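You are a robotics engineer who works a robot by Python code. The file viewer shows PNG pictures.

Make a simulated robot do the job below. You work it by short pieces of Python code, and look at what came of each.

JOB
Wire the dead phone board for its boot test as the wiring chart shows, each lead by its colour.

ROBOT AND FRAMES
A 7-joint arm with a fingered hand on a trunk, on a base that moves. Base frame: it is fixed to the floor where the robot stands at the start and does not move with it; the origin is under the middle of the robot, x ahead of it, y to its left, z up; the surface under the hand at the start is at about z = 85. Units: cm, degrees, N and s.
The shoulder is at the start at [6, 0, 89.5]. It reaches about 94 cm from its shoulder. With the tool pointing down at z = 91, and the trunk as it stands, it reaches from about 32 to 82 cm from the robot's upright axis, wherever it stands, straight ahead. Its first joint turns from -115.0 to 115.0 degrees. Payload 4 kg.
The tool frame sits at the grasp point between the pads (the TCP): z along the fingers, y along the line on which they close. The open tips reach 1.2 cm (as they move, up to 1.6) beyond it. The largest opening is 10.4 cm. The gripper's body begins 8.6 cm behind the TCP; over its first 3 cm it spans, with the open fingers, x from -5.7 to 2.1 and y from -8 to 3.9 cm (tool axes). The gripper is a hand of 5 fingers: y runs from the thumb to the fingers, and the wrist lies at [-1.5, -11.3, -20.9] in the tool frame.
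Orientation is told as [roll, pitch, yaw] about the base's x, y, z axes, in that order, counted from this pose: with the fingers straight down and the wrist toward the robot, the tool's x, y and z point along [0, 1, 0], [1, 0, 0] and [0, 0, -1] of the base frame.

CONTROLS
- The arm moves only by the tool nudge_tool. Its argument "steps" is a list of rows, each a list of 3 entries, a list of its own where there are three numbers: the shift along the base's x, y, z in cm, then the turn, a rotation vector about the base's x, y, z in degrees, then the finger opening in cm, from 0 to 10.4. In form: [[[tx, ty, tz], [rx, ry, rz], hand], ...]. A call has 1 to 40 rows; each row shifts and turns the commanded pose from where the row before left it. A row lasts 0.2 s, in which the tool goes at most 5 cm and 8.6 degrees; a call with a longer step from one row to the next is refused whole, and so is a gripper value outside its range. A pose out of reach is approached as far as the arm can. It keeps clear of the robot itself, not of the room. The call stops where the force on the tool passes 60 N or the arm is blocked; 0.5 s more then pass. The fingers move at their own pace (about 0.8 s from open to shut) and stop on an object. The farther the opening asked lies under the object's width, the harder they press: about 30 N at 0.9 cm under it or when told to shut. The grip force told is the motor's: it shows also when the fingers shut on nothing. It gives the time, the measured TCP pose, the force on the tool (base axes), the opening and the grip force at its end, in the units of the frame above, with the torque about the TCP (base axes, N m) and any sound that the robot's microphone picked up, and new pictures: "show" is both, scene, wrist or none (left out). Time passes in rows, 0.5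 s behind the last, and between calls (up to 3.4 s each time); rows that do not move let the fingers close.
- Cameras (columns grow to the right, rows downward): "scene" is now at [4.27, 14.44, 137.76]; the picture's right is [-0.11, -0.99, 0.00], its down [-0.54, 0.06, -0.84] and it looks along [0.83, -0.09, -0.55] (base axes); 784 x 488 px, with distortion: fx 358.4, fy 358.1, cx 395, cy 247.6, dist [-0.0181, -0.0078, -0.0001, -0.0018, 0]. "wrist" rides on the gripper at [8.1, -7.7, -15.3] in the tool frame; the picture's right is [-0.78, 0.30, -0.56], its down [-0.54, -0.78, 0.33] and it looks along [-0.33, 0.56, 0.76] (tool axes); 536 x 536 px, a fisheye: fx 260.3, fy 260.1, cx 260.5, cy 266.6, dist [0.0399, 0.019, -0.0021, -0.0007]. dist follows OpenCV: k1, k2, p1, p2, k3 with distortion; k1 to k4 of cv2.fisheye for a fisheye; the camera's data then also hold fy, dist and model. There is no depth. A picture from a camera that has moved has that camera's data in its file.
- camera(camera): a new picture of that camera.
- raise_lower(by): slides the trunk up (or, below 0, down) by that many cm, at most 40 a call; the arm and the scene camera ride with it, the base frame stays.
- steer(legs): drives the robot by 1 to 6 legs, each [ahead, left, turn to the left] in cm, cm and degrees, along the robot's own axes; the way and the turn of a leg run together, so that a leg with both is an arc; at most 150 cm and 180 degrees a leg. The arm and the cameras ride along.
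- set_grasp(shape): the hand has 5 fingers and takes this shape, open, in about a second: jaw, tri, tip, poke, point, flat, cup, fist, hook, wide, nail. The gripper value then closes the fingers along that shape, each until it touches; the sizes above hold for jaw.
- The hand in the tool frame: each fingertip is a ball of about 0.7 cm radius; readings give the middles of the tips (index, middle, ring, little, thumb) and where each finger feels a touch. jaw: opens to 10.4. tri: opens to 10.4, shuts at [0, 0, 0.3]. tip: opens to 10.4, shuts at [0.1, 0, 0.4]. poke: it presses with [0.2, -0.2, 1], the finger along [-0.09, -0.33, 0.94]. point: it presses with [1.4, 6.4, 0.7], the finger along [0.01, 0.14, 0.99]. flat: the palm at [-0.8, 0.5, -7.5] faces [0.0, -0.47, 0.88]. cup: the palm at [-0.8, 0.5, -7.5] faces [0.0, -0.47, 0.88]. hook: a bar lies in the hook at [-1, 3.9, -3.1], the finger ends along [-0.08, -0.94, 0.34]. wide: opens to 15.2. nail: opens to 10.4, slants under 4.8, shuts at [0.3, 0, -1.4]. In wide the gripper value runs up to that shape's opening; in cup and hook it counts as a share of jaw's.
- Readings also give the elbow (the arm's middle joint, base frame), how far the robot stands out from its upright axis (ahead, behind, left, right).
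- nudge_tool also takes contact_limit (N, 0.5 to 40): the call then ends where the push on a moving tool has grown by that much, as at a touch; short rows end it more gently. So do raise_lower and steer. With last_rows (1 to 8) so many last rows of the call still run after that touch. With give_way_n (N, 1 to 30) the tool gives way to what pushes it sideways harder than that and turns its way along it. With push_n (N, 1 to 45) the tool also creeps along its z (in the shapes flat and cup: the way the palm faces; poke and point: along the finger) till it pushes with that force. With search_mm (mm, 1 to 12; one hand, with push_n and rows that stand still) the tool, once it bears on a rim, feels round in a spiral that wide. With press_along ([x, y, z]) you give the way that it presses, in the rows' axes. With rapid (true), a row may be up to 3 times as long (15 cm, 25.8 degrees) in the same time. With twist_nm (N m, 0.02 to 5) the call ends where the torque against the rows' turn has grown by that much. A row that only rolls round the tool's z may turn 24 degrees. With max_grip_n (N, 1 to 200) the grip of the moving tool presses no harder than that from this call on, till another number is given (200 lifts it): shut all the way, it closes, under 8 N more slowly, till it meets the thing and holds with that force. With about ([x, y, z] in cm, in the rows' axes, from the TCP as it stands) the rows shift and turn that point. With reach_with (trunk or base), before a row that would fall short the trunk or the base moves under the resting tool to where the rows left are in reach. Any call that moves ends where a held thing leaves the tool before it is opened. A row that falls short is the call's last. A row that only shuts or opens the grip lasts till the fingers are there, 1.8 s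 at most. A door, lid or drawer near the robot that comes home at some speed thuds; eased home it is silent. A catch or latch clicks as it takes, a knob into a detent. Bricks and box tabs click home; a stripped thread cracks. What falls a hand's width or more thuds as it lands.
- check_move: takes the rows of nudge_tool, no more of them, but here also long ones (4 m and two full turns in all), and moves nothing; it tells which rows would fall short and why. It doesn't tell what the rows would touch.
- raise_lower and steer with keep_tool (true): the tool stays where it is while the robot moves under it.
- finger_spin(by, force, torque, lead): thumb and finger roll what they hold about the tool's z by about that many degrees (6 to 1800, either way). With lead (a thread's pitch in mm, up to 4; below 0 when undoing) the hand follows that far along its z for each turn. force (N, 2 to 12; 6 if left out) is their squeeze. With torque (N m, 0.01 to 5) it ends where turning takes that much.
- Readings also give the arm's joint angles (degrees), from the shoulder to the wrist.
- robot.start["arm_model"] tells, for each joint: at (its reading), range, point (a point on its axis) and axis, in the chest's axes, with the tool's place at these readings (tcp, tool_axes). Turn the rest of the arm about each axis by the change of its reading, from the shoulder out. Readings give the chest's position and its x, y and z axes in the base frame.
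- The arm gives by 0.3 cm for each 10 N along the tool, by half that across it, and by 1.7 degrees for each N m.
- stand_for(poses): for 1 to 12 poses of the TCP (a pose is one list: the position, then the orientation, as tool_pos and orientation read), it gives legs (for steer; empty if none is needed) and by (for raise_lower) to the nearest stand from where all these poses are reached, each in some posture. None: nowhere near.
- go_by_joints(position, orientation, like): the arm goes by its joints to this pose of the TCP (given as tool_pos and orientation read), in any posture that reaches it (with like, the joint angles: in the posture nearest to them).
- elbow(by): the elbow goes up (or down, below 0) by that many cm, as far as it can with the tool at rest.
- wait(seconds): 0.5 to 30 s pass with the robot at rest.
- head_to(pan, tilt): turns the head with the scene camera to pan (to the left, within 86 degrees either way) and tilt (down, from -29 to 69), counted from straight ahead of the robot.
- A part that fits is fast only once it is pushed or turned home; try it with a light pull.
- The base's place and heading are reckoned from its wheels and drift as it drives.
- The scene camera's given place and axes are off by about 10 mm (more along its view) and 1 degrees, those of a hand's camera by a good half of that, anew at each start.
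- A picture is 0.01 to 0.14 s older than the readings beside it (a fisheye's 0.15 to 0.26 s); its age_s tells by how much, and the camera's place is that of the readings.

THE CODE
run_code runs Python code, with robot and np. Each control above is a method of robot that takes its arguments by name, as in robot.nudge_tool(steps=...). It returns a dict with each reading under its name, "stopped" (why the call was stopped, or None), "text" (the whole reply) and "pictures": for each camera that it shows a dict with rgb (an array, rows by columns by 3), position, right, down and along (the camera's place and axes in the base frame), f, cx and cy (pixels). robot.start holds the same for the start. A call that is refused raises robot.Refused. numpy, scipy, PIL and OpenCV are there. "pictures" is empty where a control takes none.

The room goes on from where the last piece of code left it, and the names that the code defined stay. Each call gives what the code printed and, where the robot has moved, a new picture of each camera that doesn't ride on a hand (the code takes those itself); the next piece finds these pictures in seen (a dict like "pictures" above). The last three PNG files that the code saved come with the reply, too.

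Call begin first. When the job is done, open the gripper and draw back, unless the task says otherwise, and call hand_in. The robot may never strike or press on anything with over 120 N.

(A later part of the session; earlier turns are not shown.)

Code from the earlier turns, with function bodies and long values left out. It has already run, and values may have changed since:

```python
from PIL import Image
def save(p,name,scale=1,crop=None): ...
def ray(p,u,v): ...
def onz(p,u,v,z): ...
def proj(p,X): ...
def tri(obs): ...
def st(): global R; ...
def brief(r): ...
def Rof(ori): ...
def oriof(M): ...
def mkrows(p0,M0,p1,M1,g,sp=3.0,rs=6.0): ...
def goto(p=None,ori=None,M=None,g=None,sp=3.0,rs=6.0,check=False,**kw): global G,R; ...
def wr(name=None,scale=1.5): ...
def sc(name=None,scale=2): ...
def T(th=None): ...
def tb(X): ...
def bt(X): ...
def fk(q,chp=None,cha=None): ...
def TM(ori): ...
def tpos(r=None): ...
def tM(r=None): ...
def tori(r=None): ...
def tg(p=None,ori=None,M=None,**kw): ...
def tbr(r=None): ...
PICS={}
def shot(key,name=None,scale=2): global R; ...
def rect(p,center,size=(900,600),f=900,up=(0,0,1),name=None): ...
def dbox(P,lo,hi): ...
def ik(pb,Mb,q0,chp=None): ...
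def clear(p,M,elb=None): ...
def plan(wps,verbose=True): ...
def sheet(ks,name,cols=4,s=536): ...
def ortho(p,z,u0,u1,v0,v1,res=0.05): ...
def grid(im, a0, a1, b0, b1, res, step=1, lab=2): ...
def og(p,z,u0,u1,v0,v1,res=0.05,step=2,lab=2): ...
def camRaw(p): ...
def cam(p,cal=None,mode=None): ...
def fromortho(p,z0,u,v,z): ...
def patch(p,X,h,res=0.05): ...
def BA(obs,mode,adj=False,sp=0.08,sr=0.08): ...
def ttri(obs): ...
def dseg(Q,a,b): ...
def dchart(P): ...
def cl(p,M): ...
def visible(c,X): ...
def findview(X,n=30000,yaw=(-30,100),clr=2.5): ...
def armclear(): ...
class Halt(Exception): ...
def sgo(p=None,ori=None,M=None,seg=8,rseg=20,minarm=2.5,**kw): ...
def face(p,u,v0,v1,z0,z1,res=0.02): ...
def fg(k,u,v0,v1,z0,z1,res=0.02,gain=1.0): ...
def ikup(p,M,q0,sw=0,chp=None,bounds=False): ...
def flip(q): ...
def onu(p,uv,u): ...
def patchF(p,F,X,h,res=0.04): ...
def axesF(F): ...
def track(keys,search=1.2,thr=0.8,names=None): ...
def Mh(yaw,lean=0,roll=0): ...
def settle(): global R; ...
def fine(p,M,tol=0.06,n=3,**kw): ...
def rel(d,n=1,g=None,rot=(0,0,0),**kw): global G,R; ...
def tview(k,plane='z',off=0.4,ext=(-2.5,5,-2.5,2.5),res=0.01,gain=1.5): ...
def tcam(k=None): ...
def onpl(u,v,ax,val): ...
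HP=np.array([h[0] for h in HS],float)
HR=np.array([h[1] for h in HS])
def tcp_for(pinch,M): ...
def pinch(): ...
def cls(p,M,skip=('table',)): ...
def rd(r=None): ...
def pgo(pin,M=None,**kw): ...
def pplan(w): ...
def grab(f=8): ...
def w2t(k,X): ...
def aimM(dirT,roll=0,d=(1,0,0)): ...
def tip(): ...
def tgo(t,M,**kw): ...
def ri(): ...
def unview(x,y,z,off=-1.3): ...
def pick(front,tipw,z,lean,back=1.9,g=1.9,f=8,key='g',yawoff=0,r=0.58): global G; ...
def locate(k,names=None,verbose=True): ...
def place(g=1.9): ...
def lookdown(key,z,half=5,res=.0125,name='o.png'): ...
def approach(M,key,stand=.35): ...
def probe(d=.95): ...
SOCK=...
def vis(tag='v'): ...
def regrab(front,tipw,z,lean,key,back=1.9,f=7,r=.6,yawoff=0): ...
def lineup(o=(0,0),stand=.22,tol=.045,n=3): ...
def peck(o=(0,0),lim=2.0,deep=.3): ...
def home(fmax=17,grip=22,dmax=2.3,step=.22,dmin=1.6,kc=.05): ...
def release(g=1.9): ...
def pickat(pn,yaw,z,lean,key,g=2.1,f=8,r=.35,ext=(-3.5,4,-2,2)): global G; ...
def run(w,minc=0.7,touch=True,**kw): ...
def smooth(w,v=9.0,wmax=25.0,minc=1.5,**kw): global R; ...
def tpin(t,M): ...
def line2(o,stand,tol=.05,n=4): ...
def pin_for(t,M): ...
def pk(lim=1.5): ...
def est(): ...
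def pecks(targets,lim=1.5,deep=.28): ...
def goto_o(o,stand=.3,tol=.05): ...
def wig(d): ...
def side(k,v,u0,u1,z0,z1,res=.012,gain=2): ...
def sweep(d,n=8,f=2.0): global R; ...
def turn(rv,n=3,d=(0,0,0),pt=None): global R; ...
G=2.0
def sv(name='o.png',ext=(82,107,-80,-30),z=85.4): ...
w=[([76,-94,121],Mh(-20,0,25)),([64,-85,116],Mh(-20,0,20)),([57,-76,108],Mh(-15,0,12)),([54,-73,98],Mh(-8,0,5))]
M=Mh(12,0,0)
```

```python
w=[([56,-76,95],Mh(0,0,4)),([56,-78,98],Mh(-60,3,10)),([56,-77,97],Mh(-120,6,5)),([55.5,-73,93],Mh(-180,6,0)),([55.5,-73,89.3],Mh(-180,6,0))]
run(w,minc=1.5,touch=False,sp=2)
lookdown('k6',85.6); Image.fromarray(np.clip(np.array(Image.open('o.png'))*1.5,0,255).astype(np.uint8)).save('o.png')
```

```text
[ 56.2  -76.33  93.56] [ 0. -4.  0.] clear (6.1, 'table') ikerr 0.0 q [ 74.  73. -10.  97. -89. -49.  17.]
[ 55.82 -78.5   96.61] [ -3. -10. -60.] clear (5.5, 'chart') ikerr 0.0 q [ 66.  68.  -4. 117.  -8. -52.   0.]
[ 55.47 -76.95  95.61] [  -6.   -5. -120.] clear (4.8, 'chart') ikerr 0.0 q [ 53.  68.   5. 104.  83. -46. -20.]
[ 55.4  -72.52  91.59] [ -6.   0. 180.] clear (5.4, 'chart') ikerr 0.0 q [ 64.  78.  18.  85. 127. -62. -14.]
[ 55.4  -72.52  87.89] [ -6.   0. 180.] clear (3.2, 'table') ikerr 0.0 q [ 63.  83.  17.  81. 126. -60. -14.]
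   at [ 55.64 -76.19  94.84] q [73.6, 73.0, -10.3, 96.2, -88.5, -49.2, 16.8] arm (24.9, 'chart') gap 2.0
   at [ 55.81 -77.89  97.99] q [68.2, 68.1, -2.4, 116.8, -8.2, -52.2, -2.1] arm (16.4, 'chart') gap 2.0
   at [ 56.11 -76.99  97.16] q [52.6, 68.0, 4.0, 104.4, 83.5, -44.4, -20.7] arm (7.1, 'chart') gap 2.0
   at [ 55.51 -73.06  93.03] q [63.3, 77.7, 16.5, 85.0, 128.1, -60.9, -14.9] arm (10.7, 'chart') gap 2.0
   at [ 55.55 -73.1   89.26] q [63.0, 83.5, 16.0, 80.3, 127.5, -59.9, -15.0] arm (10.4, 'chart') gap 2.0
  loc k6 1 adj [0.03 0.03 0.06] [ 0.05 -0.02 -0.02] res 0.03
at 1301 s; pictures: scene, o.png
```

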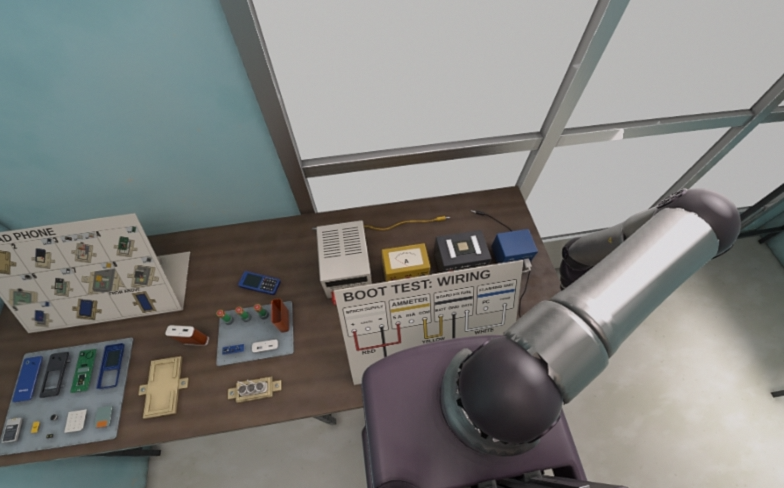

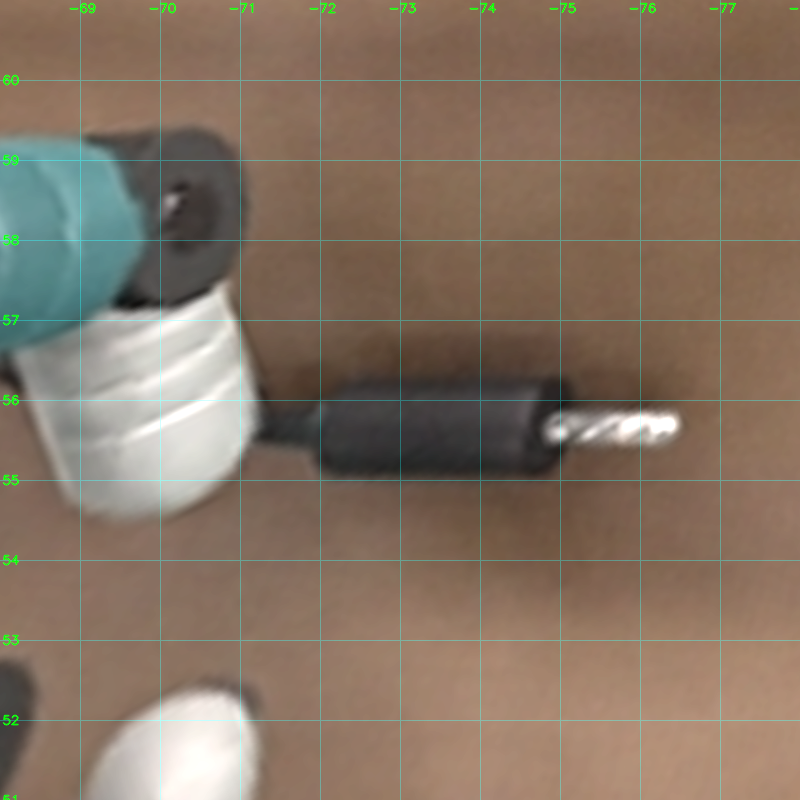

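```python
pickat([55.65,-73.0],-179.5,85.0,6,'k7',g=2.0,f=8,r=.6,ext=(-2.5,5,-2,2))
Image.fromarray(np.clip(np.array(Image.open('t.png'))*1.4,0,255).astype(np.uint8)).save('t.png')
```

```text
{}
  pinch [ 55.73 -73.04  86.52] F [ 0.18  0.2  -0.25] gap 2.0 grip 0.1 tips [0.38, 1.79, -1.34] [0.25, -1.82, -1.43] touch None | None 
  pinch [ 55.68 -72.91  85.86] F [-0.31  0.72  1.2 ] gap 2.0 grip 0.1 tips [0.41, 1.69, -1.43] [0.25, -1.82, -1.43] touch [[0.6, 1.27, -0.69], None, None, None, None] | stopped in row 10: the force on the tool changed by as much as was asked; the commanded pose now lies on the row's line, as far along as the tool got 
  pinch [ 55.65 -72.8   85.78] F [-0.76 -0.14  3.45] gap 0.83 grip 4.8 tips [0.36, 0.99, -1.38] [0.2, -1.29, -1.5] touch [[0.5, 0.9, -1.1], None, None, None, [0.37, -0.7, -1.35]] | None 
  pinch [ 55.64 -72.78  85.81] F [-0.97  0.77  4.75] gap 0.75 grip 7.8 tips [0.36, 0.99, -1.38] [0.21, -1.23, -1.49] touch [[0.32, 0.84, -1.12], None, None, None, [0.29, -0.84, -1.45]] | None 
  pinch [ 55.76 -72.86  87.42] F [0.31 0.28 0.07] gap 0.66 grip 8.2 tips [0.36, 0.99, -1.38] [0.21, -1.23, -1.49] touch [[0.35, 0.49, -1.33], None, None, None, [0.17, -0.75, -1.37]] | None 
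  loc k7a 1 adj [ 0.03 -0.    0.01] [ 0.01 -0.01 -0.02] res 0.01
at 1313 s; pictures: scene, t.png
```

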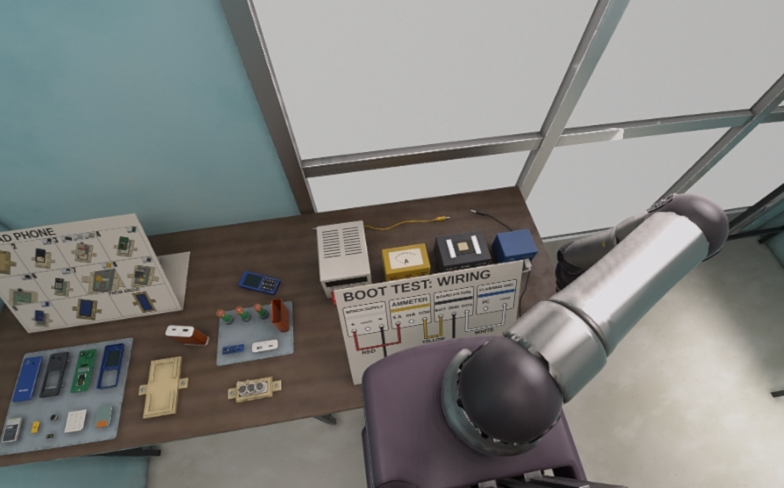

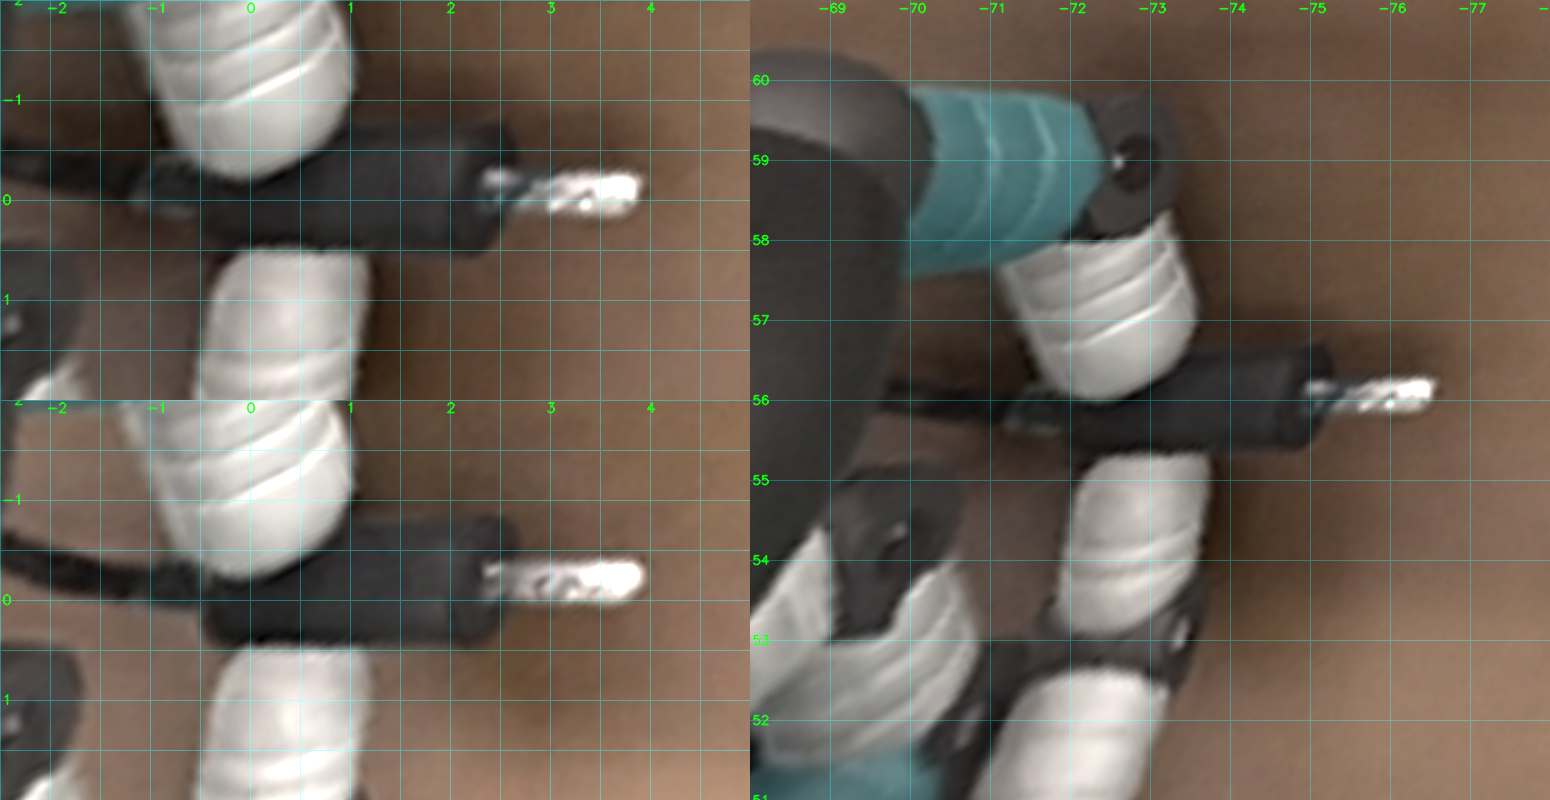

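```python
w=[([58,-74,97],Mh(-165,6,4)),([64,-76,107],Mh(-135,6,10)),([71,-75,115],Mh(-100,6,18)),([74,-62,116],Mh(-90,6,20))]
run(w,minc=1.5,touch=False,sp=1.5)
shot('k8'); save(PICS['k8'],'w.png',2); sv(ext=(70,107,-80,-30))
Image.fromarray(np.vstack([tview(k,off=-1.3,ext=(-2.5,5,-1.5,1.5),gain=1.6) for k in ['k7a','k7b','k8']])).save('t.png')
```

```text
[ 57.68 -73.59  95.6 ] [  -6.   -4. -165.] clear (4.5, 'table') ikerr 0.0 q [ 58.  73.  17.  87. 122. -65. -20.]
[ 63.42 -75.9  105.63] [  -6.  -10. -135.] clear (9.2, 'chart') ikerr 0.0 q [ 50.  60.  17.  95. 110. -68. -33.]
[ 70.44 -75.44 113.69] [  -6.  -18. -100.] clear (11.0, 'chart') ikerr 0.0 q [ 43.  48.  17. 107.  88. -63. -40.]
[ 73.52 -62.58 114.71] [ -6. -20. -90.] clear (7.8, 'chart') ikerr 0.0 q [ 30.  45.  23. 116.  89. -72. -31.]
   at [ 58.16 -73.87  96.93] q [58.7, 73.2, 17.1, 87.3, 122.3, -65.4, -20.6] arm (10.3, 'chart') gap 0.65
   at [ 64.02 -75.86 107.26] q [50.9, 59.5, 17.7, 95.4, 109.5, -68.5, -33.8] arm (14.5, 'chart') gap 0.65
   at [ 70.77 -74.92 115.04] q [43.0, 47.5, 16.3, 107.4, 87.1, -63.0, -39.1] arm (18.2, 'chart') gap 0.68
   at [ 74.31 -62.13 116.11] q [29.6, 44.7, 22.1, 115.9, 89.8, -71.0, -31.9] arm (19.0, 'chart') gap 0.68
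at 1324 s; pictures: scene, w.png, o.png, t.png
```

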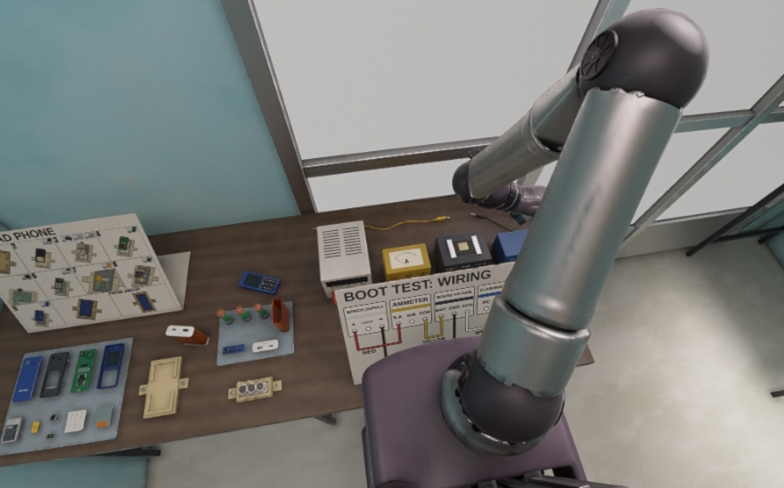

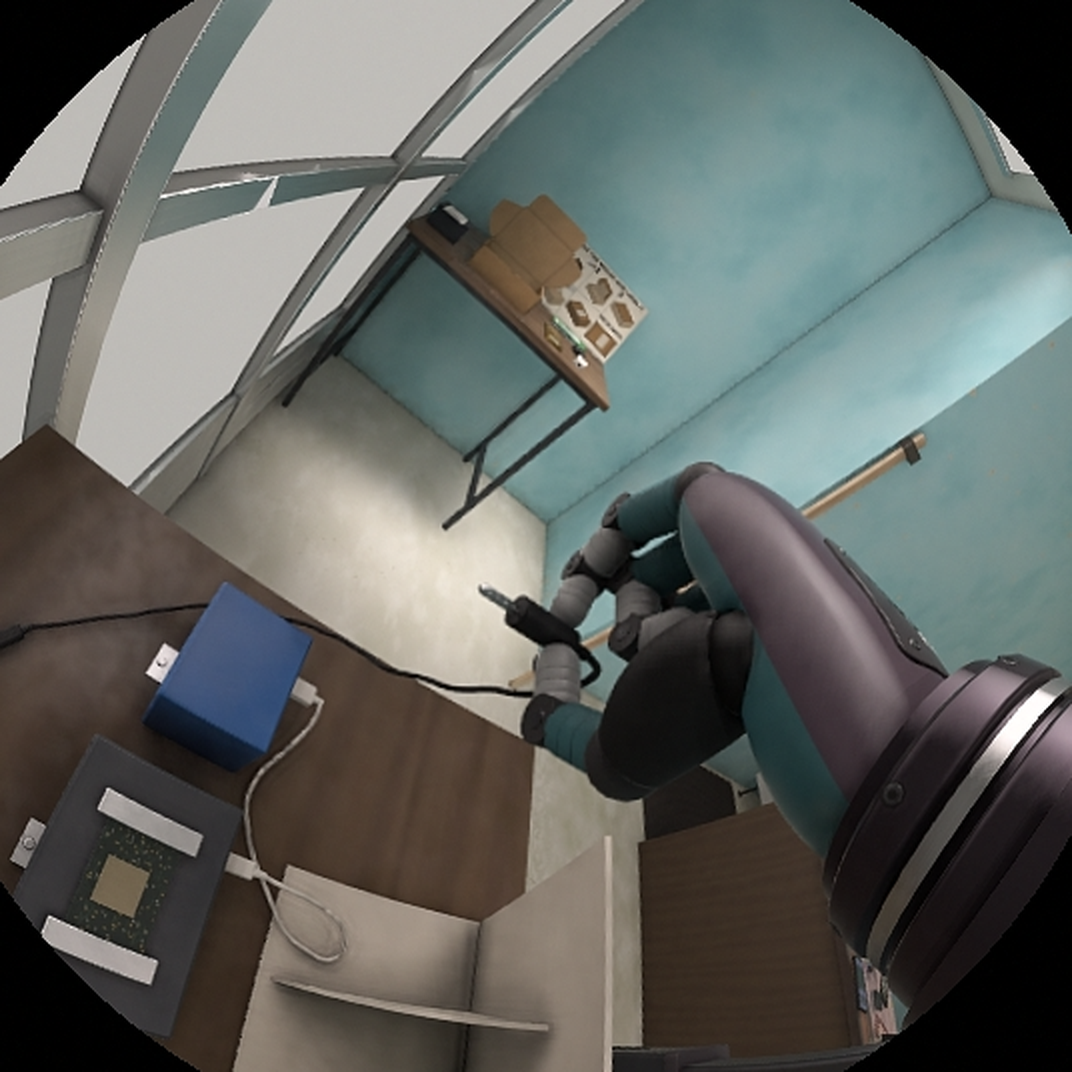

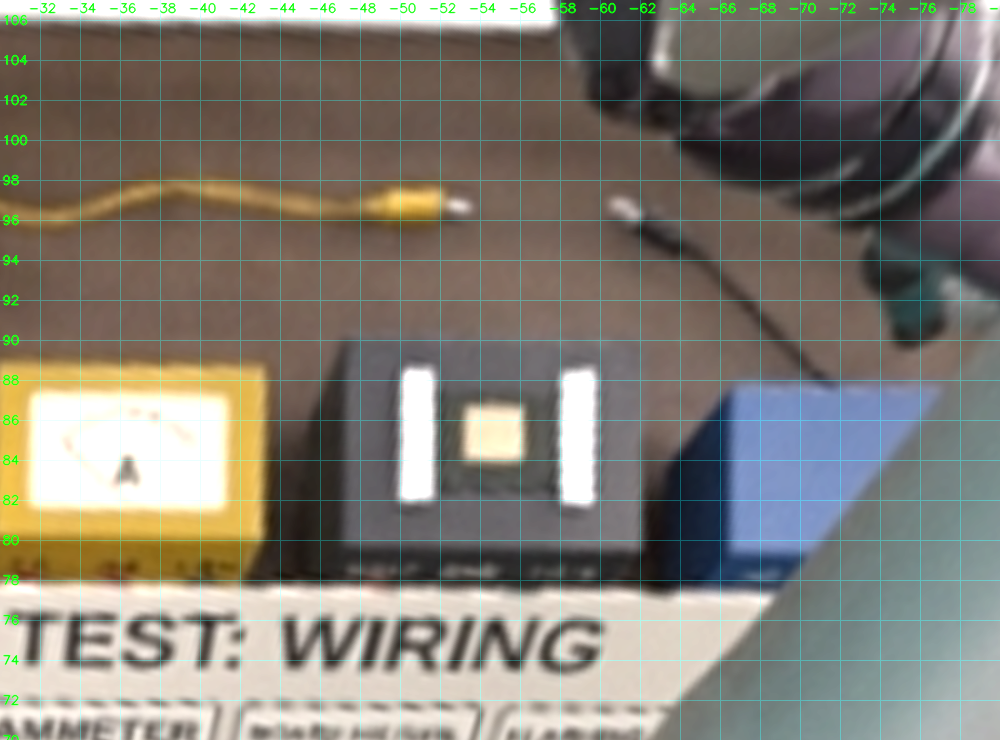

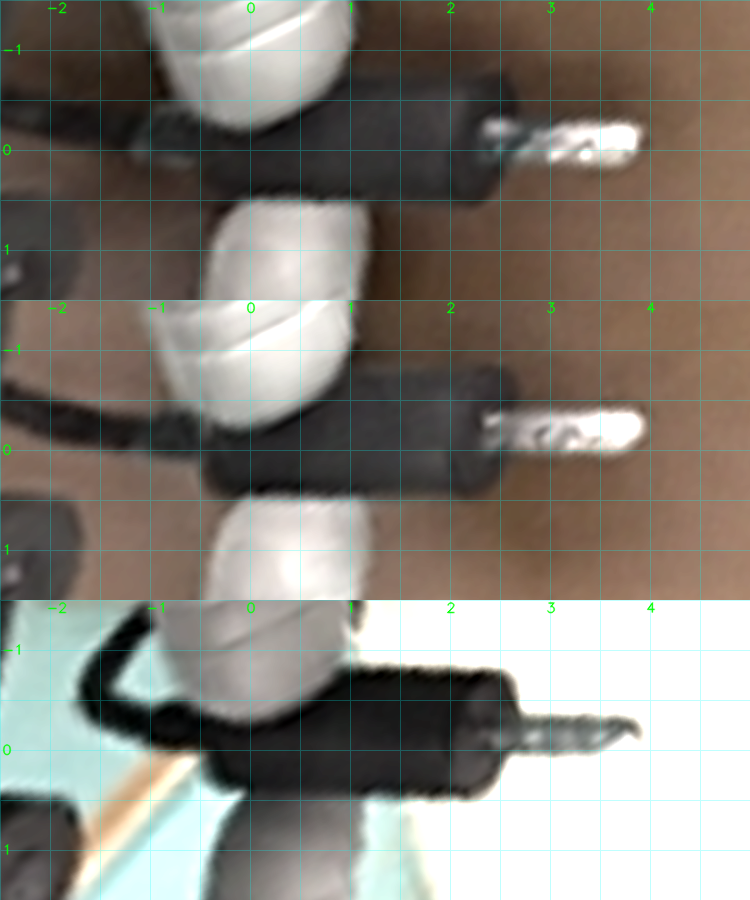

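```python
S=np.array(SOCK['GND']); tipT=unview(3.9,-.17,-1.55); dirT=tipT-np.array([.33,-.13,-1.28]); dirT/=np.linalg.norm(dirT); print(tipT,dirT)
for roll in (10,14,17):
    M=aimM(dirT,roll)
    for dd in (-.5,2.0):
        pt=S+[dd,0,0]-M@tipT; q,e=ikup(pt,M,np.array([5,80,0,97,95,-45,-15.])); c=clear(pt,M,tb(fk(q)[2][3])); print(roll,dd,oriof(M).round(1),q.round(0),{k:round(v,1) for k,v in c.items() if v<3})
M=aimM(dirT,15); pf=pin_for(S+[-.7,0,.1],M); print(pf)
w=[([72.5,-63,104],Mh(-90,7,15)),([72.3,-61,96],Mh(-90,7,15)),([pf[0],-53,94],M),([pf[0],pf[1],91.5],M),(pf,M)]
pplan(w)
```

```text
[ 3.99 -0.3  -1.55] [ 1.   -0.05 -0.07]
10 -0.5 [ -3.7 -10.1 -92.7] [ -2.  83.  -0.  98.  97. -47.  -3.] {'fix': 2.2, 'table': 2.4, 'usbC': 0.6, 'chart': 0.8}
10 2.0 [ -3.7 -10.1 -92.7] [ -2.  83.  -0.  94. 100. -48.  -8.] {'fix': -0.2, 'table': 2.4, 'usbC': 0.4, 'chart': 2.9}
14 -0.5 [ -3.5 -14.1 -92.8] [ -4.  85.  -0.  97.  99. -51.  -2.] {'fix': 2.1, 'table': 2.1, 'usbC': 0.8, 'chart': 0.6}
14 2.0 [ -3.5 -14.1 -92.8] [ -4.  85.  -0.  92. 101. -52.  -7.] {'fix': -0.3, 'table': 2.1, 'usbC': 0.6, 'chart': 2.8}
17 -0.5 [ -3.4 -17.1 -92.8] [ -6.  87.  -0.  95. 100. -54.  -2.] {'fix': 2.1, 'table': 2.0, 'usbC': 0.9, 'chart': 0.5}
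17 2.0 [ -3.4 -17.1 -92.8] [ -5.  87.  -0.  91. 102. -55.  -7.] {'fix': -0.4, 'table': 2.0, 'usbC': 0.8, 'chart': 2.8}
[ 72.03 -51.47  88.93]
[ 72.   -63.46 102.67] [ -7. -15. -90.] clear (1.9, 'chart') ikerr 0.0 q [ 30.  62.  17. 111.  80. -66. -21.]
[ 71.8  -61.46  94.67] [ -7. -15. -90.] clear (2.2, 'chart') ikerr 0.0 q [ 26.  76.  16. 104.  76. -67. -14.]
[ 71.59 -53.45  92.65] [ -3. -15. -93.] clear (1.8, 'chart') ikerr 0.0 q [ 19.  81.  21. 104.  81. -73.  -4.]
[ 71.59 -51.91  90.15] [ -3. -15. -93.] clear (1.1, 'chart') ikerr 0.0 q [ 17.  85.  21. 100.  81. -74.  -2.]
[ 71.59 -51.91  87.58] [ -3. -15. -93.] clear (0.4, 'chart') ikerr 0.0 q [ 16.  89.  20.  97.  80. -73.  -2.]
at 1324 s; pictures: none, as the robot has not moved
```

```python
def who(pt,M):
    P=pt+HP@M.T; d=dchart(P)-HR; i=np.argsort(d)[:3]; out=[(HP[j].tolist(),round(d[j],1),P[j].round(1).tolist()) for j in i]
    d=dbox(P,[76.4,-58.7,85],[86.3,-44.8,92.45])-HR; j=np.argmin(d); return out,('fix',HP[j].tolist(),round(d[j],1))
for lean in (3.5,6,8):
    M=Mh(-92.5,lean,14)
    for dd in (-.5,1.9): print(lean,dd,who(S+[dd,0,0]-M@tipT,M))
```

```text
3.5 -0.5 ([([-4.0, 0.0, -4.5], np.float64(0.6), [68.1, -50.6, 92.1]), ([-4.2, 1.6, -9.3], np.float64(1.2), [68.2, -51.0, 97.1]), ([-4.6, 2.0, -8.3], np.float64(1.5), [67.7, -51.6, 96.3])], ('fix', [0.1, -3.5, -7.3], np.float64(2.3)))
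3.5 1.9 ([([-4.0, 0.0, -4.5], np.float64(2.7), [70.5, -50.6, 92.1]), ([-4.3, 1.7, -4.6], np.float64(3.2), [70.2, -52.2, 92.6]), ([-4.2, 1.6, -9.3], np.float64(3.4), [70.6, -51.0, 97.1])], ('fix', [0.1, -3.5, -7.3], np.float64(0.2)))
6 -0.5 ([([-4.0, 0.0, -4.5], np.float64(0.8), [68.3, -50.5, 92.4]), ([-4.2, 1.6, -9.3], np.float64(1.6), [68.6, -50.9, 97.4]), ([-2.6, 0.0, -3.7], np.float64(1.7), [69.6, -50.8, 91.5])], ('fix', [0.1, -3.5, -7.3], np.float64(2.1)))
6 1.9 ([([-4.0, 0.0, -4.5], np.float64(3.0), [70.7, -50.5, 92.4]), ([-4.3, 1.7, -4.6], np.float64(3.3), [70.3, -52.1, 92.9]), ([-4.6, 2.0, -8.3], np.float64(3.8), [70.4, -51.5, 96.6])], ('fix', [0.2, -4.5, -5.8], np.float64(0.1)))
8 -0.5 ([([-4.0, 0.0, -4.5], np.float64(1.0), [68.4, -50.5, 92.6]), ([-2.6, 0.0, -3.7], np.float64(1.8), [69.7, -50.8, 91.7]), ([-4.3, 1.7, -4.6], np.float64(1.9), [68.1, -52.1, 93.2])], ('fix', [0.1, -3.5, -7.3], np.float64(2.0)))
8 1.9 ([([-4.0, 0.0, -4.5], np.float64(3.2), [70.8, -50.5, 92.6]), ([-4.3, 1.7, -4.6], np.float64(3.5), [70.5, -52.1, 93.2]), ([-2.6, 0.0, -3.7], np.float64(4.0), [72.1, -50.8, 91.7])], ('fix', [0.2, -4.5, -5.8], np.float64(-0.1)))
at 1324 s; pictures: none, as the robot has not moved
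```

```python
R=robot.elbow(by=3); print(R['joint angles'])
M=Mh(-92.5,5,14); pf=pin_for(S+[-.55,0,.1],M); print(pf)
w=[([73,-63,104],Mh(-90,7,15)),([72.6,-61.5,96],Mh(-90,7,15)),([pf[0],-54,95],M)]
run(w,minc=1.0,minarm=1.5,sp=1.2)
shot('k9'); save(PICS['k9'],'w.png',2)
Image.fromarray(np.vstack([tview(k,off=-1.3,ext=(-2.5,5,-1.5,1.5),gain=1.6) for k in ['k7a','k9']])).save('t.png')
```

```text
[25.3, 43.5, 17.1, 115.9, 91.8, -67.8, -32.1]
[ 72.19 -51.46  89.02]
[ 72.5  -63.46 102.67] [ -7. -15. -90.] clear (2.3, 'chart') ikerr 0.0 q [ 26.  61.  13. 110.  83. -62. -22.]
[ 72.1  -61.96  94.67] [ -7. -15. -90.] clear (2.5, 'chart') ikerr 0.0 q [ 23.  75.  12. 104.  79. -63. -14.]
[ 71.71 -54.42  93.65] [ -5. -14. -92.] clear (2.5, 'chart') ikerr 0.0 q [ 17.  77.  17. 105.  84. -68.  -7.]
   at [ 72.91 -62.84 103.81] q [25.7, 61.4, 12.5, 110.5, 82.9, -61.7, -20.8] arm (9.2, 'chart') gap 0.69
   at [ 72.36 -61.77  96.12] q [22.8, 74.2, 10.5, 104.0, 78.7, -61.8, -13.3] arm (3.2, 'chart') gap 0.69
   at [ 72.19 -53.69  95.01] q [16.2, 77.0, 16.0, 104.6, 85.2, -66.8, -6.7] arm (3.0, 'chart') gap 0.69
at 1338 s; pictures: scene, w.png, t.png
```

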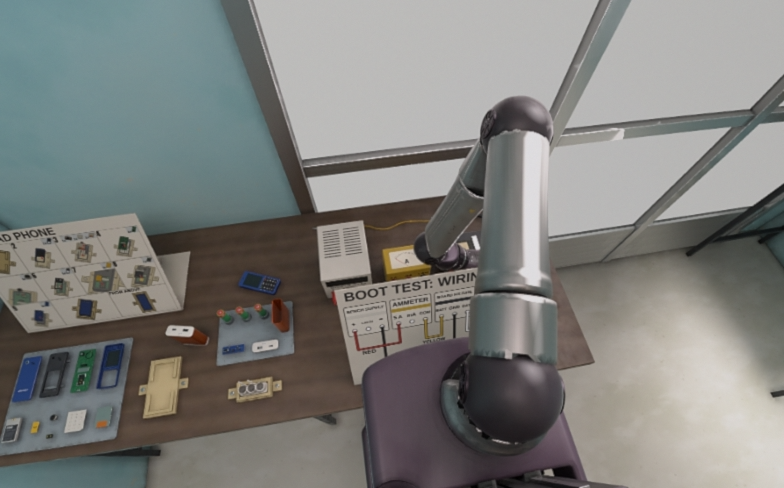

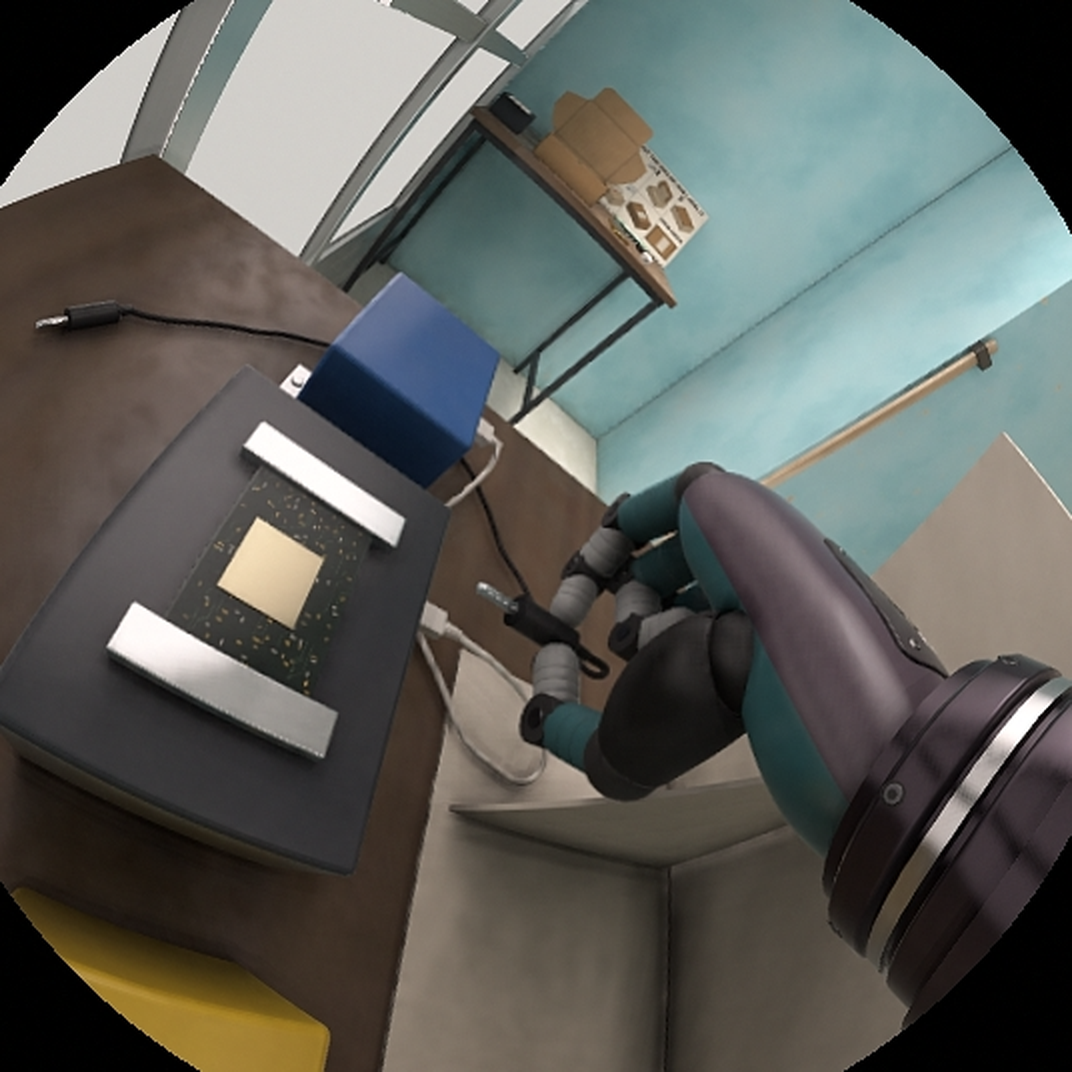

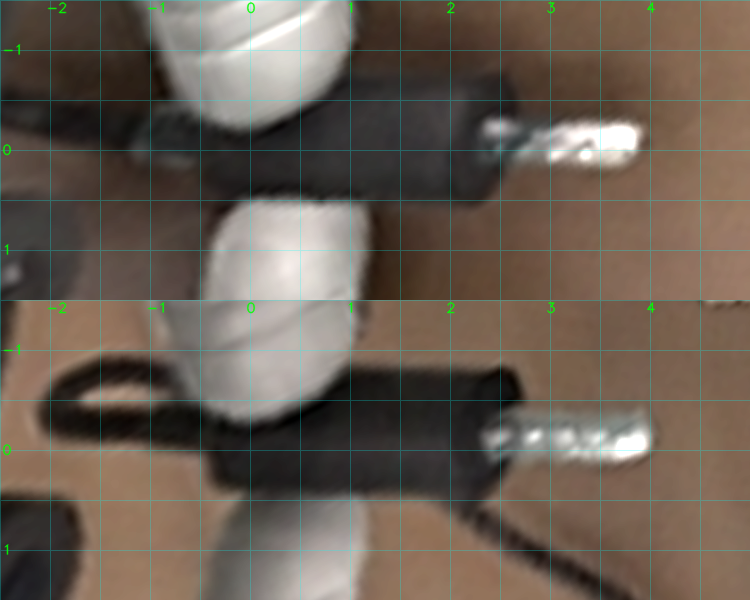

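```python
tipT=unview(3.98,-.15,-1.5); pf=pin_for(S+[-.5,0,.05],M); print(tipT,pf)
run([([pf[0],pf[1]-.6,92],M),(pf,M)],minc=0.5,minarm=1.2,sp=.7); settle(); ri(); print(armclear())
goto_o((0,.05),stand=.35); locate(list(PICS)[-1])
rel([1.3,0,0],22,contact_limit=2); rel([0,0,0],3); F=tb(R['mean force']); e,k=est(); print(e,F,R['finger_gap'],R.get('touch'))
Image.fromarray(np.vstack([tview(k_,off=-1.3,ext=(-2.5,5,-1.5,1.5),gain=1.6) for k_ in ['k9',list(PICS)[-2],k]])).save('t.png')
```

```text
[ 4.05 -0.26 -1.5 ] [ 72.19 -51.4   89.01]
[ 71.71 -52.42  90.65] [ -5. -14. -92.] clear (1.7, 'chart') ikerr 0.0 q [ 14.  82.  16. 101.  85. -68.  -5.]
[ 71.71 -51.82  87.66] [ -5. -14. -92.] clear (0.7, 'chart') ikerr 0.0 q [ 12.  87.  16.  96.  85. -68.  -4.]
   at [ 72.15 -51.92  91.81] q [13.4, 82.4, 16.1, 100.7, 84.9, -67.5, -4.1] arm (2.1, 'chart') gap 0.69
   at [ 72.5  -51.5   88.93] q [12.3, 87.0, 15.7, 96.1, 84.6, -67.2, -4.0] arm (2.3, 'chart') gap 0.69
  tip-S [-0.19 -0.07 -0.04] F [ 0.02  0.37 -0.29] gap 0.69 grip 8.1 touch [[0.17, 0.49, -1.23], None, None, None, [0.21, -0.65, -1.41]] | None []
(2.3, 'chart')
  at [-0.18  0.    0.03]
  loc v73 3 adj [-0.03  0.08  0.01] [ 0.06 -0.03 -0.03] res 0.22
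[0.59 0.   0.14] [-1.08  0.11 -0.05] 0.7 [[0.37, 0.38, -1.32], None, None, None, [0.2, -0.66, -1.35]]
at 1348 s; pictures: scene, t.png
```

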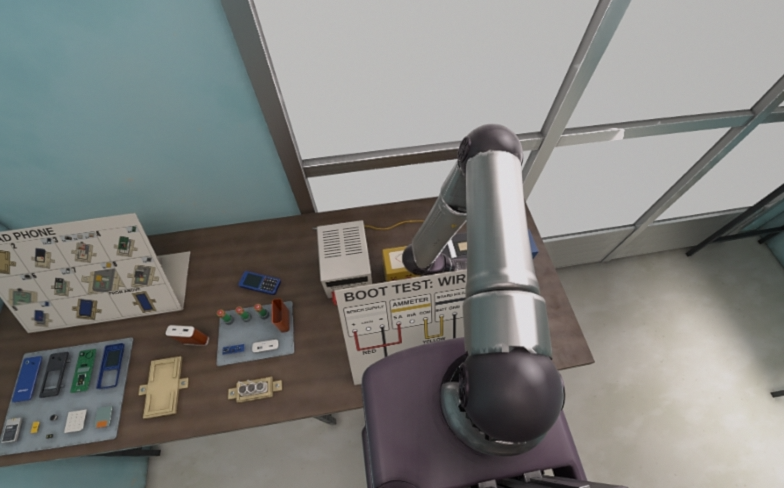

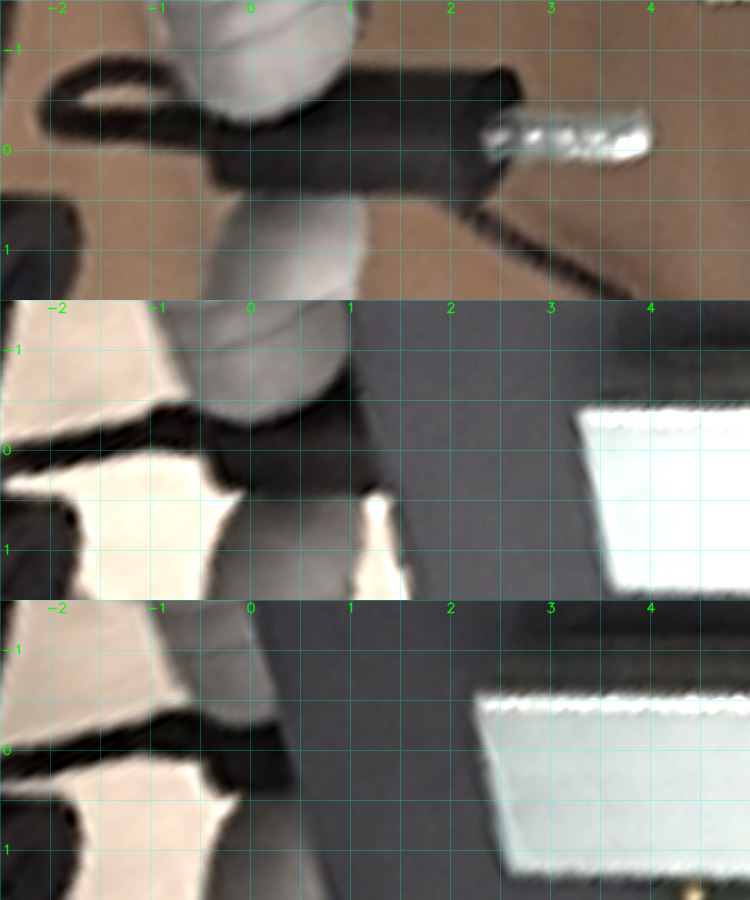

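```python
def home(fmax=16,grip=20,dmax=2.3,step=.2,dmin=1.6,kc=.05):
    global R
    rel([0,0,0],2,max_grip_n=grip); F=tb(R['mean force']); snap=False
    for i in range(18):
        lat=np.clip(F[1:]*kc,-.1,.1); lat[np.abs(F[1:])<.8]=0
        e=tip()-S; du=step if (F[0]>-13 or e[0]>dmin) else .08
        d=bt([du,*lat]); R=robot.nudge_tool(steps=[[(d/2).tolist(),[0,0,0],G]]*2+[[[0,0,0],[0,0,0],G]]*3); F=tb(R['mean force']); e=tip()-S
        snap=snap or bool(R.get('heard'))
        print('  d',e,'F',F,'gap',R['finger_gap'],R.get('heard'),R.get('touch'))
        if (F[0]<-fmax and e[0]>dmin) or (snap and F[0]<-13) or F[0]<-fmax-4 or e[0]>dmax or R['stopped']: break
    return snap
home()
```

```text
d [ 0.6  -0.17  0.06] F [-3.69  0.48  0.29] gap 0.64 None [[0.2, 0.41, -1.16], None, None, None, [0.21, -0.65, -1.39]]
  d [ 0.79 -0.28  0.02] F [-4.21  0.95  0.37] gap 0.64 None [[0.25, 0.5, -1.26], None, None, None, [0.24, -0.65, -1.38]]
  d [ 1.09 -0.06  0.09] F [-3.46  0.48  0.14] gap 0.63 None [[0.26, 0.54, -1.2], None, None, None, [0.19, -0.64, -1.4]]
  d [ 1.05 -0.13  0.02] F [-6.6   0.64  0.17] gap 0.62 None [[0.21, 0.51, -1.27], None, None, None, [0.27, -0.64, -1.46]]
  d [ 1.2  -0.05  0.  ] F [-8.88  1.11  0.58] gap 0.6 None [[0.15, 0.46, -1.16], None, None, None, [0.17, -0.72, -1.41]]
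  d [ 1.3  -0.02  0.04] F [-9.76  0.34  0.31] gap 0.59 None [[0.14, 0.46, -1.21], None, None, None, [0.15, -0.73, -1.4]]
  d [ 1.63 -0.11  0.07] F [-8.49  0.76  1.22] gap 0.59 snap [[0.19, 0.5, -1.16], None, None, None, [0.23, -0.69, -1.37]]
  d [ 1.77 -0.06 -0.  ] F [-9.09  0.89  0.24] gap 0.6 None [[0.21, 0.39, -1.19], None, None, None, [0.18, -0.74, -1.47]]
  d [ 1.82 -0.02 -0.03] F [-12.04   0.61   1.74] gap 0.6 None [[0.16, 0.48, -1.25], None, None, None, [0.18, -0.72, -1.38]]
  d [1.89 0.   0.06] F [-14.54   1.68   0.82] gap 0.58 None [[0.22, 0.4, -1.2], None, None, None, [0.17, -0.75, -1.43]]
at 1360 s; pictures: scene
```

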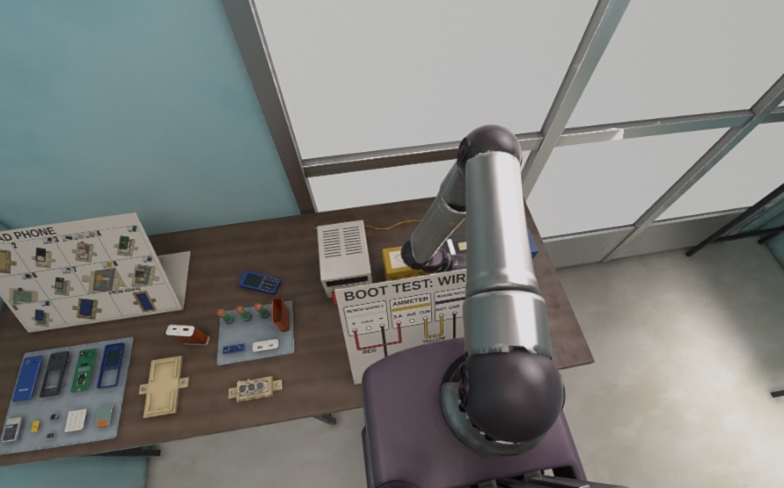

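```python
release(g=1.85)
up=-tM()[:,2]; rel(up*2.5+[-.3,0,0],6,contact_limit=2.5); ri()
rel([0,0,3.5],4,contact_limit=3); ri()
w=[([75,-54,100],Mh(-90,6,14)),([82,-60,103],Mh(-70,6,14)),([93,-62.5,98],Mh(-35,4,6))]
run(w,minc=1.0,minarm=1.5,touch=False)
shot('k10'); locate('k10'); save(PICS['k10'],'w.png',2)
Image.fromarray(np.clip(og(cam(PICS['k10']),85.6,89,101,-69,-55,0.015,1,1)*1.5,0,255).astype(np.uint8)).save('o.png')
```

```text
tip-S [ 1.9  -0.    0.18] F [-9.87  1.46 -0.82] gap 0.58 grip 19.8 touch [[0.2, 0.42, -1.04], None, None, None, [0.2, -0.72, -1.31]] | None []
  tip-S [ 1.6  -0.03  0.14] F [-2.24  1.29 -0.84] gap 0.58 grip 20.1 touch [[0.07, 0.38, -0.99], None, None, None, [0.3, -0.69, -1.35]] | None []
  tip-S [ 1.58 -0.03  0.15] F [-0.99  1.32 -1.68] gap 0.59 grip 20.2 touch [[0.07, 0.37, -0.98], None, None, None, [0.32, -0.71, -1.44]] | None []
  tip-S [ 1.58 -0.12  0.17] F [-0.34  0.24 -0.09] gap 1.91 grip 0.1 touch None | None []
  tip-S [ 1.32 -0.3   0.4 ] F [-1.06 -0.42  0.  ] gap 1.91 grip 0.1 touch None | None []
  tip-S [1.19 0.44 2.97] F [0.5  0.27 0.6 ] gap 1.91 grip 0.0 touch None | None []
  tip-S [1.11 0.49 6.27] F [-0.78 -0.19  1.2 ] gap 1.91 grip 0.1 touch None | None []
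[ 74.52 -54.44  98.66] [ -6. -14. -90.] clear (3.6, 'fix') ikerr 0.0 q [ 17.  69.  18. 106.  88. -68. -15.]
[ 81.7  -60.58 101.66] [ -6. -14. -70.] clear (5.6, 'chart') ikerr 0.0 q [ 21.  63.  12. 105.  70. -56. -27.]
[ 92.96 -62.99  96.59] [ -4.  -6. -35.] clear (5.4, 'fix') ikerr 0.0 q [ 30.  72.  11.  86.  39. -27. -39.]
   at [ 75.   -53.88 100.12] q [16.8, 68.6, 18.0, 106.1, 88.7, -67.5, -15.4] arm (7.6, 'chart') gap 1.91
   at [ 82.07 -59.84 102.93] q [21.1, 63.2, 12.3, 104.5, 71.1, -55.9, -27.9] arm (10.6, 'chart') gap 1.91
   at [ 92.91 -62.5   98.03] q [29.4, 71.4, 10.4, 86.5, 37.6, -26.5, -37.5] arm (11.9, 'chart') gap 1.91
  loc k10 1 adj [-0.02 -0.04  0.02] [-0.02  0.01  0.01] res 0.01
at 1376 s; pictures: scene, w.png, o.png
```

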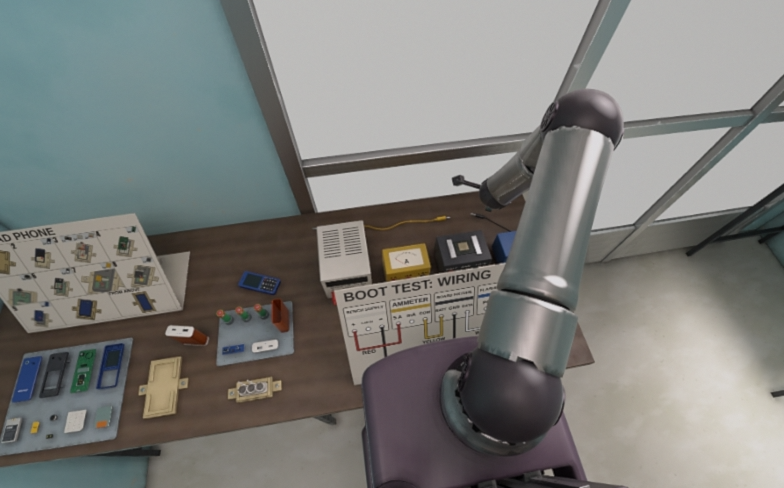

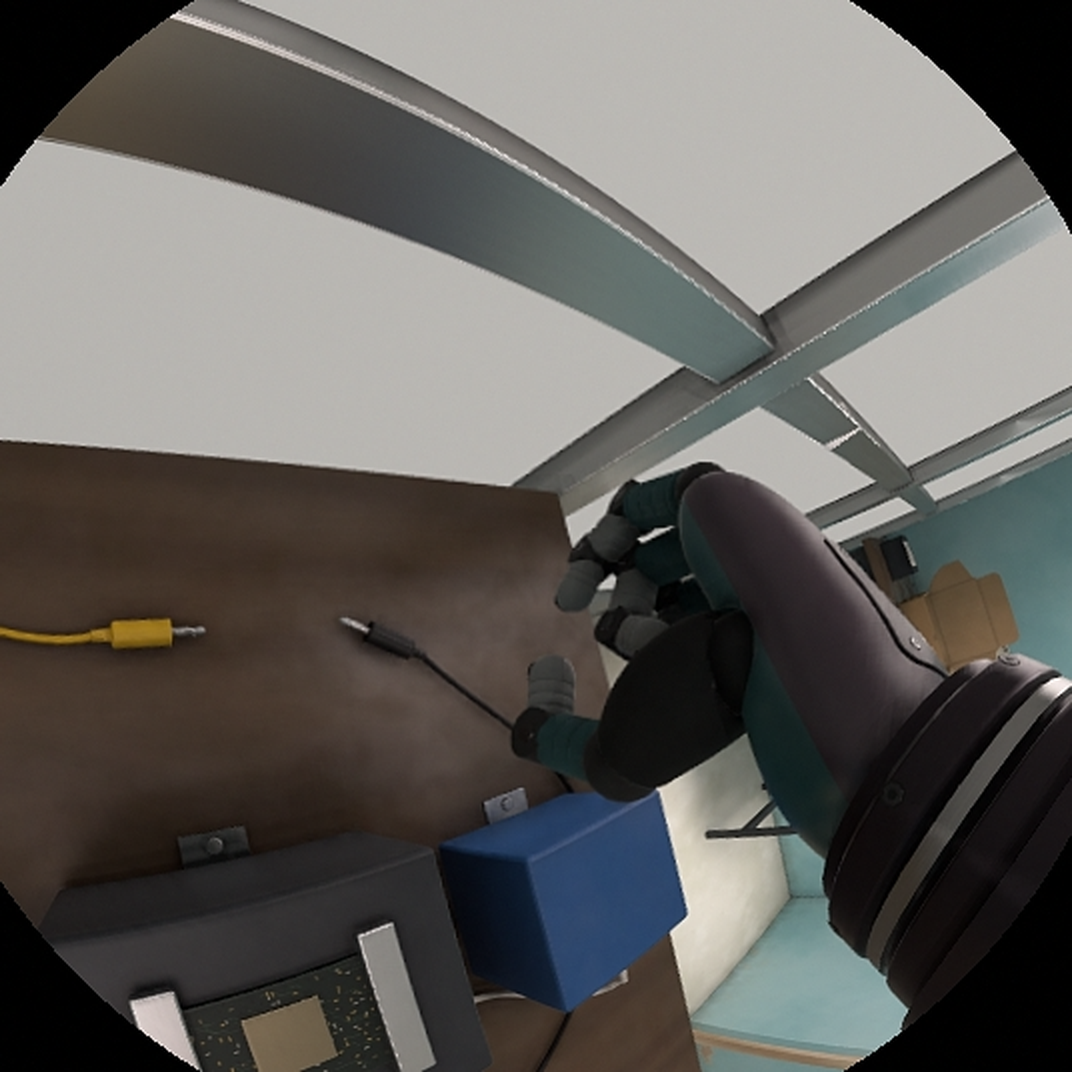

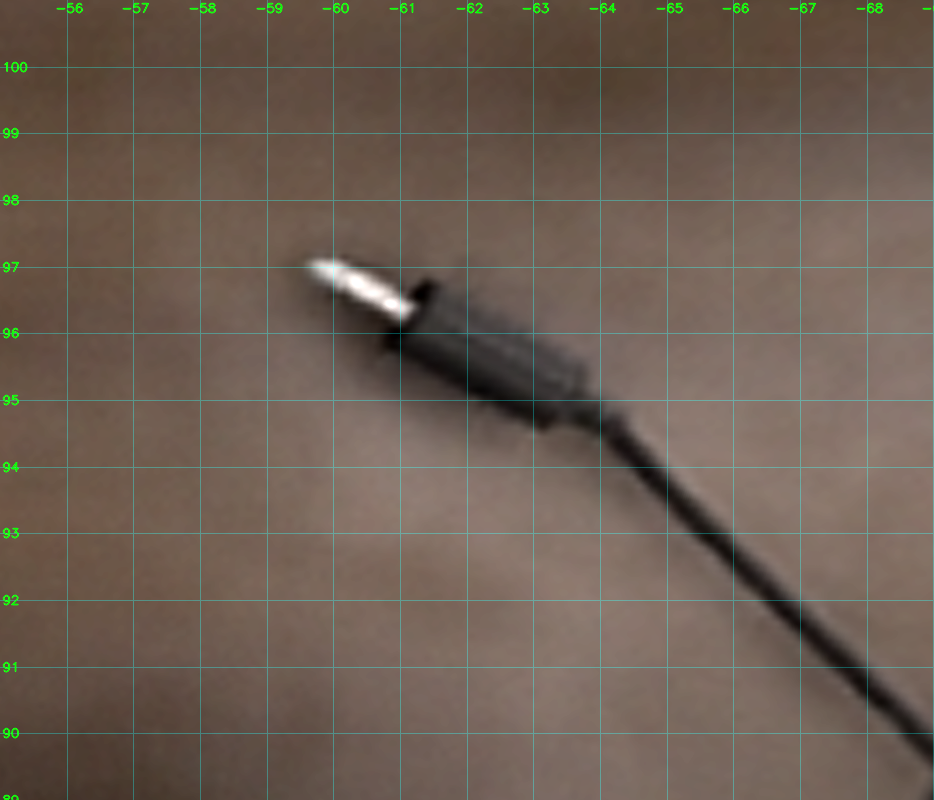

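```python
Sm=np.array(SOCK['minus'])
for lean in (-6,-4,-2,0):
  for roll in (10,16,22):
    M=Mh(-90,lean,roll); out=[]
    for dd in (-.5,1.8):
        pt=tcp_for(Sm+[dd-3.65,0,.17],M); q,e=ikup(pt,M,np.array([-30,85,0,97,110,-55,0.])); c=clear(pt,M,tb(fk(q)[2][3])); out.append({k:round(v,1) for k,v in c.items() if v<2.2 and k!='table'})
    print(lean,roll,q.round(0),out)
```

```text
-6 10 [-45.  85.  -0.  81. 136. -57.  -5.] [{'chart': -0.2}, {'sup': 0.9, 'chart': 0.8}]
-6 16 [-46.  88.  -0.  76. 137. -64.  -6.] [{'chart': -0.1}, {'sup': 0.9, 'chart': 1.0}]
-6 22 [-48.  91.  -0.  71. 137. -72.  -7.] [{'red+': 2.0, 'chart': 0.1}, {'sup': 0.9, 'red+': 1.7, 'chart': 1.3}]
-4 10 [-44.  85.  -0.  81. 137. -57.  -8.] [{'chart': -0.1}, {'sup': 0.6, 'chart': 1.0}]
-4 16 [-46.  88.  -0.  76. 138. -65.  -9.] [{'chart': -0.0}, {'sup': 0.6, 'chart': 1.2}]
-4 22 [-47.  92.  -0.  70. 139. -72. -10.] [{'red+': 1.9, 'chart': 0.2}, {'sup': 0.6, 'red+': 1.7, 'chart': 1.4}]
-2 10 [-44.  85.  -0.  80. 139. -58. -11.] [{'chart': -0.0}, {'sup': 0.4, 'chart': 1.1}]
-2 16 [-45.  88.  -0.  75. 140. -66. -11.] [{'chart': 0.1}, {'sup': 0.4, 'chart': 1.3}]
-2 22 [-47.  92.  -0.  69. 140. -73. -12.] [{'sup': 2.1, 'red+': 1.9, 'chart': 0.3}, {'sup': 0.4, 'red+': 1.8, 'chart': 1.6}]
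0 10 [-43.  85.  -0.  79. 141. -59. -14.] [{'chart': 0.1}, {'sup': 0.1, 'chart': 1.3}]
0 16 [-45.  88.  -0.  74. 141. -67. -14.] [{'chart': 0.2}, {'sup': 0.1, 'chart': 1.5}]
0 22 [-46.  92.  -0.  68. 141. -74. -14.] [{'sup': 2.0, 'red+': 1.8, 'chart': 0.4}, {'sup': 0.1, 'red+': 1.8, 'chart': 1.7}]
at 1376 s; pictures: none, as the robot has not moved
```

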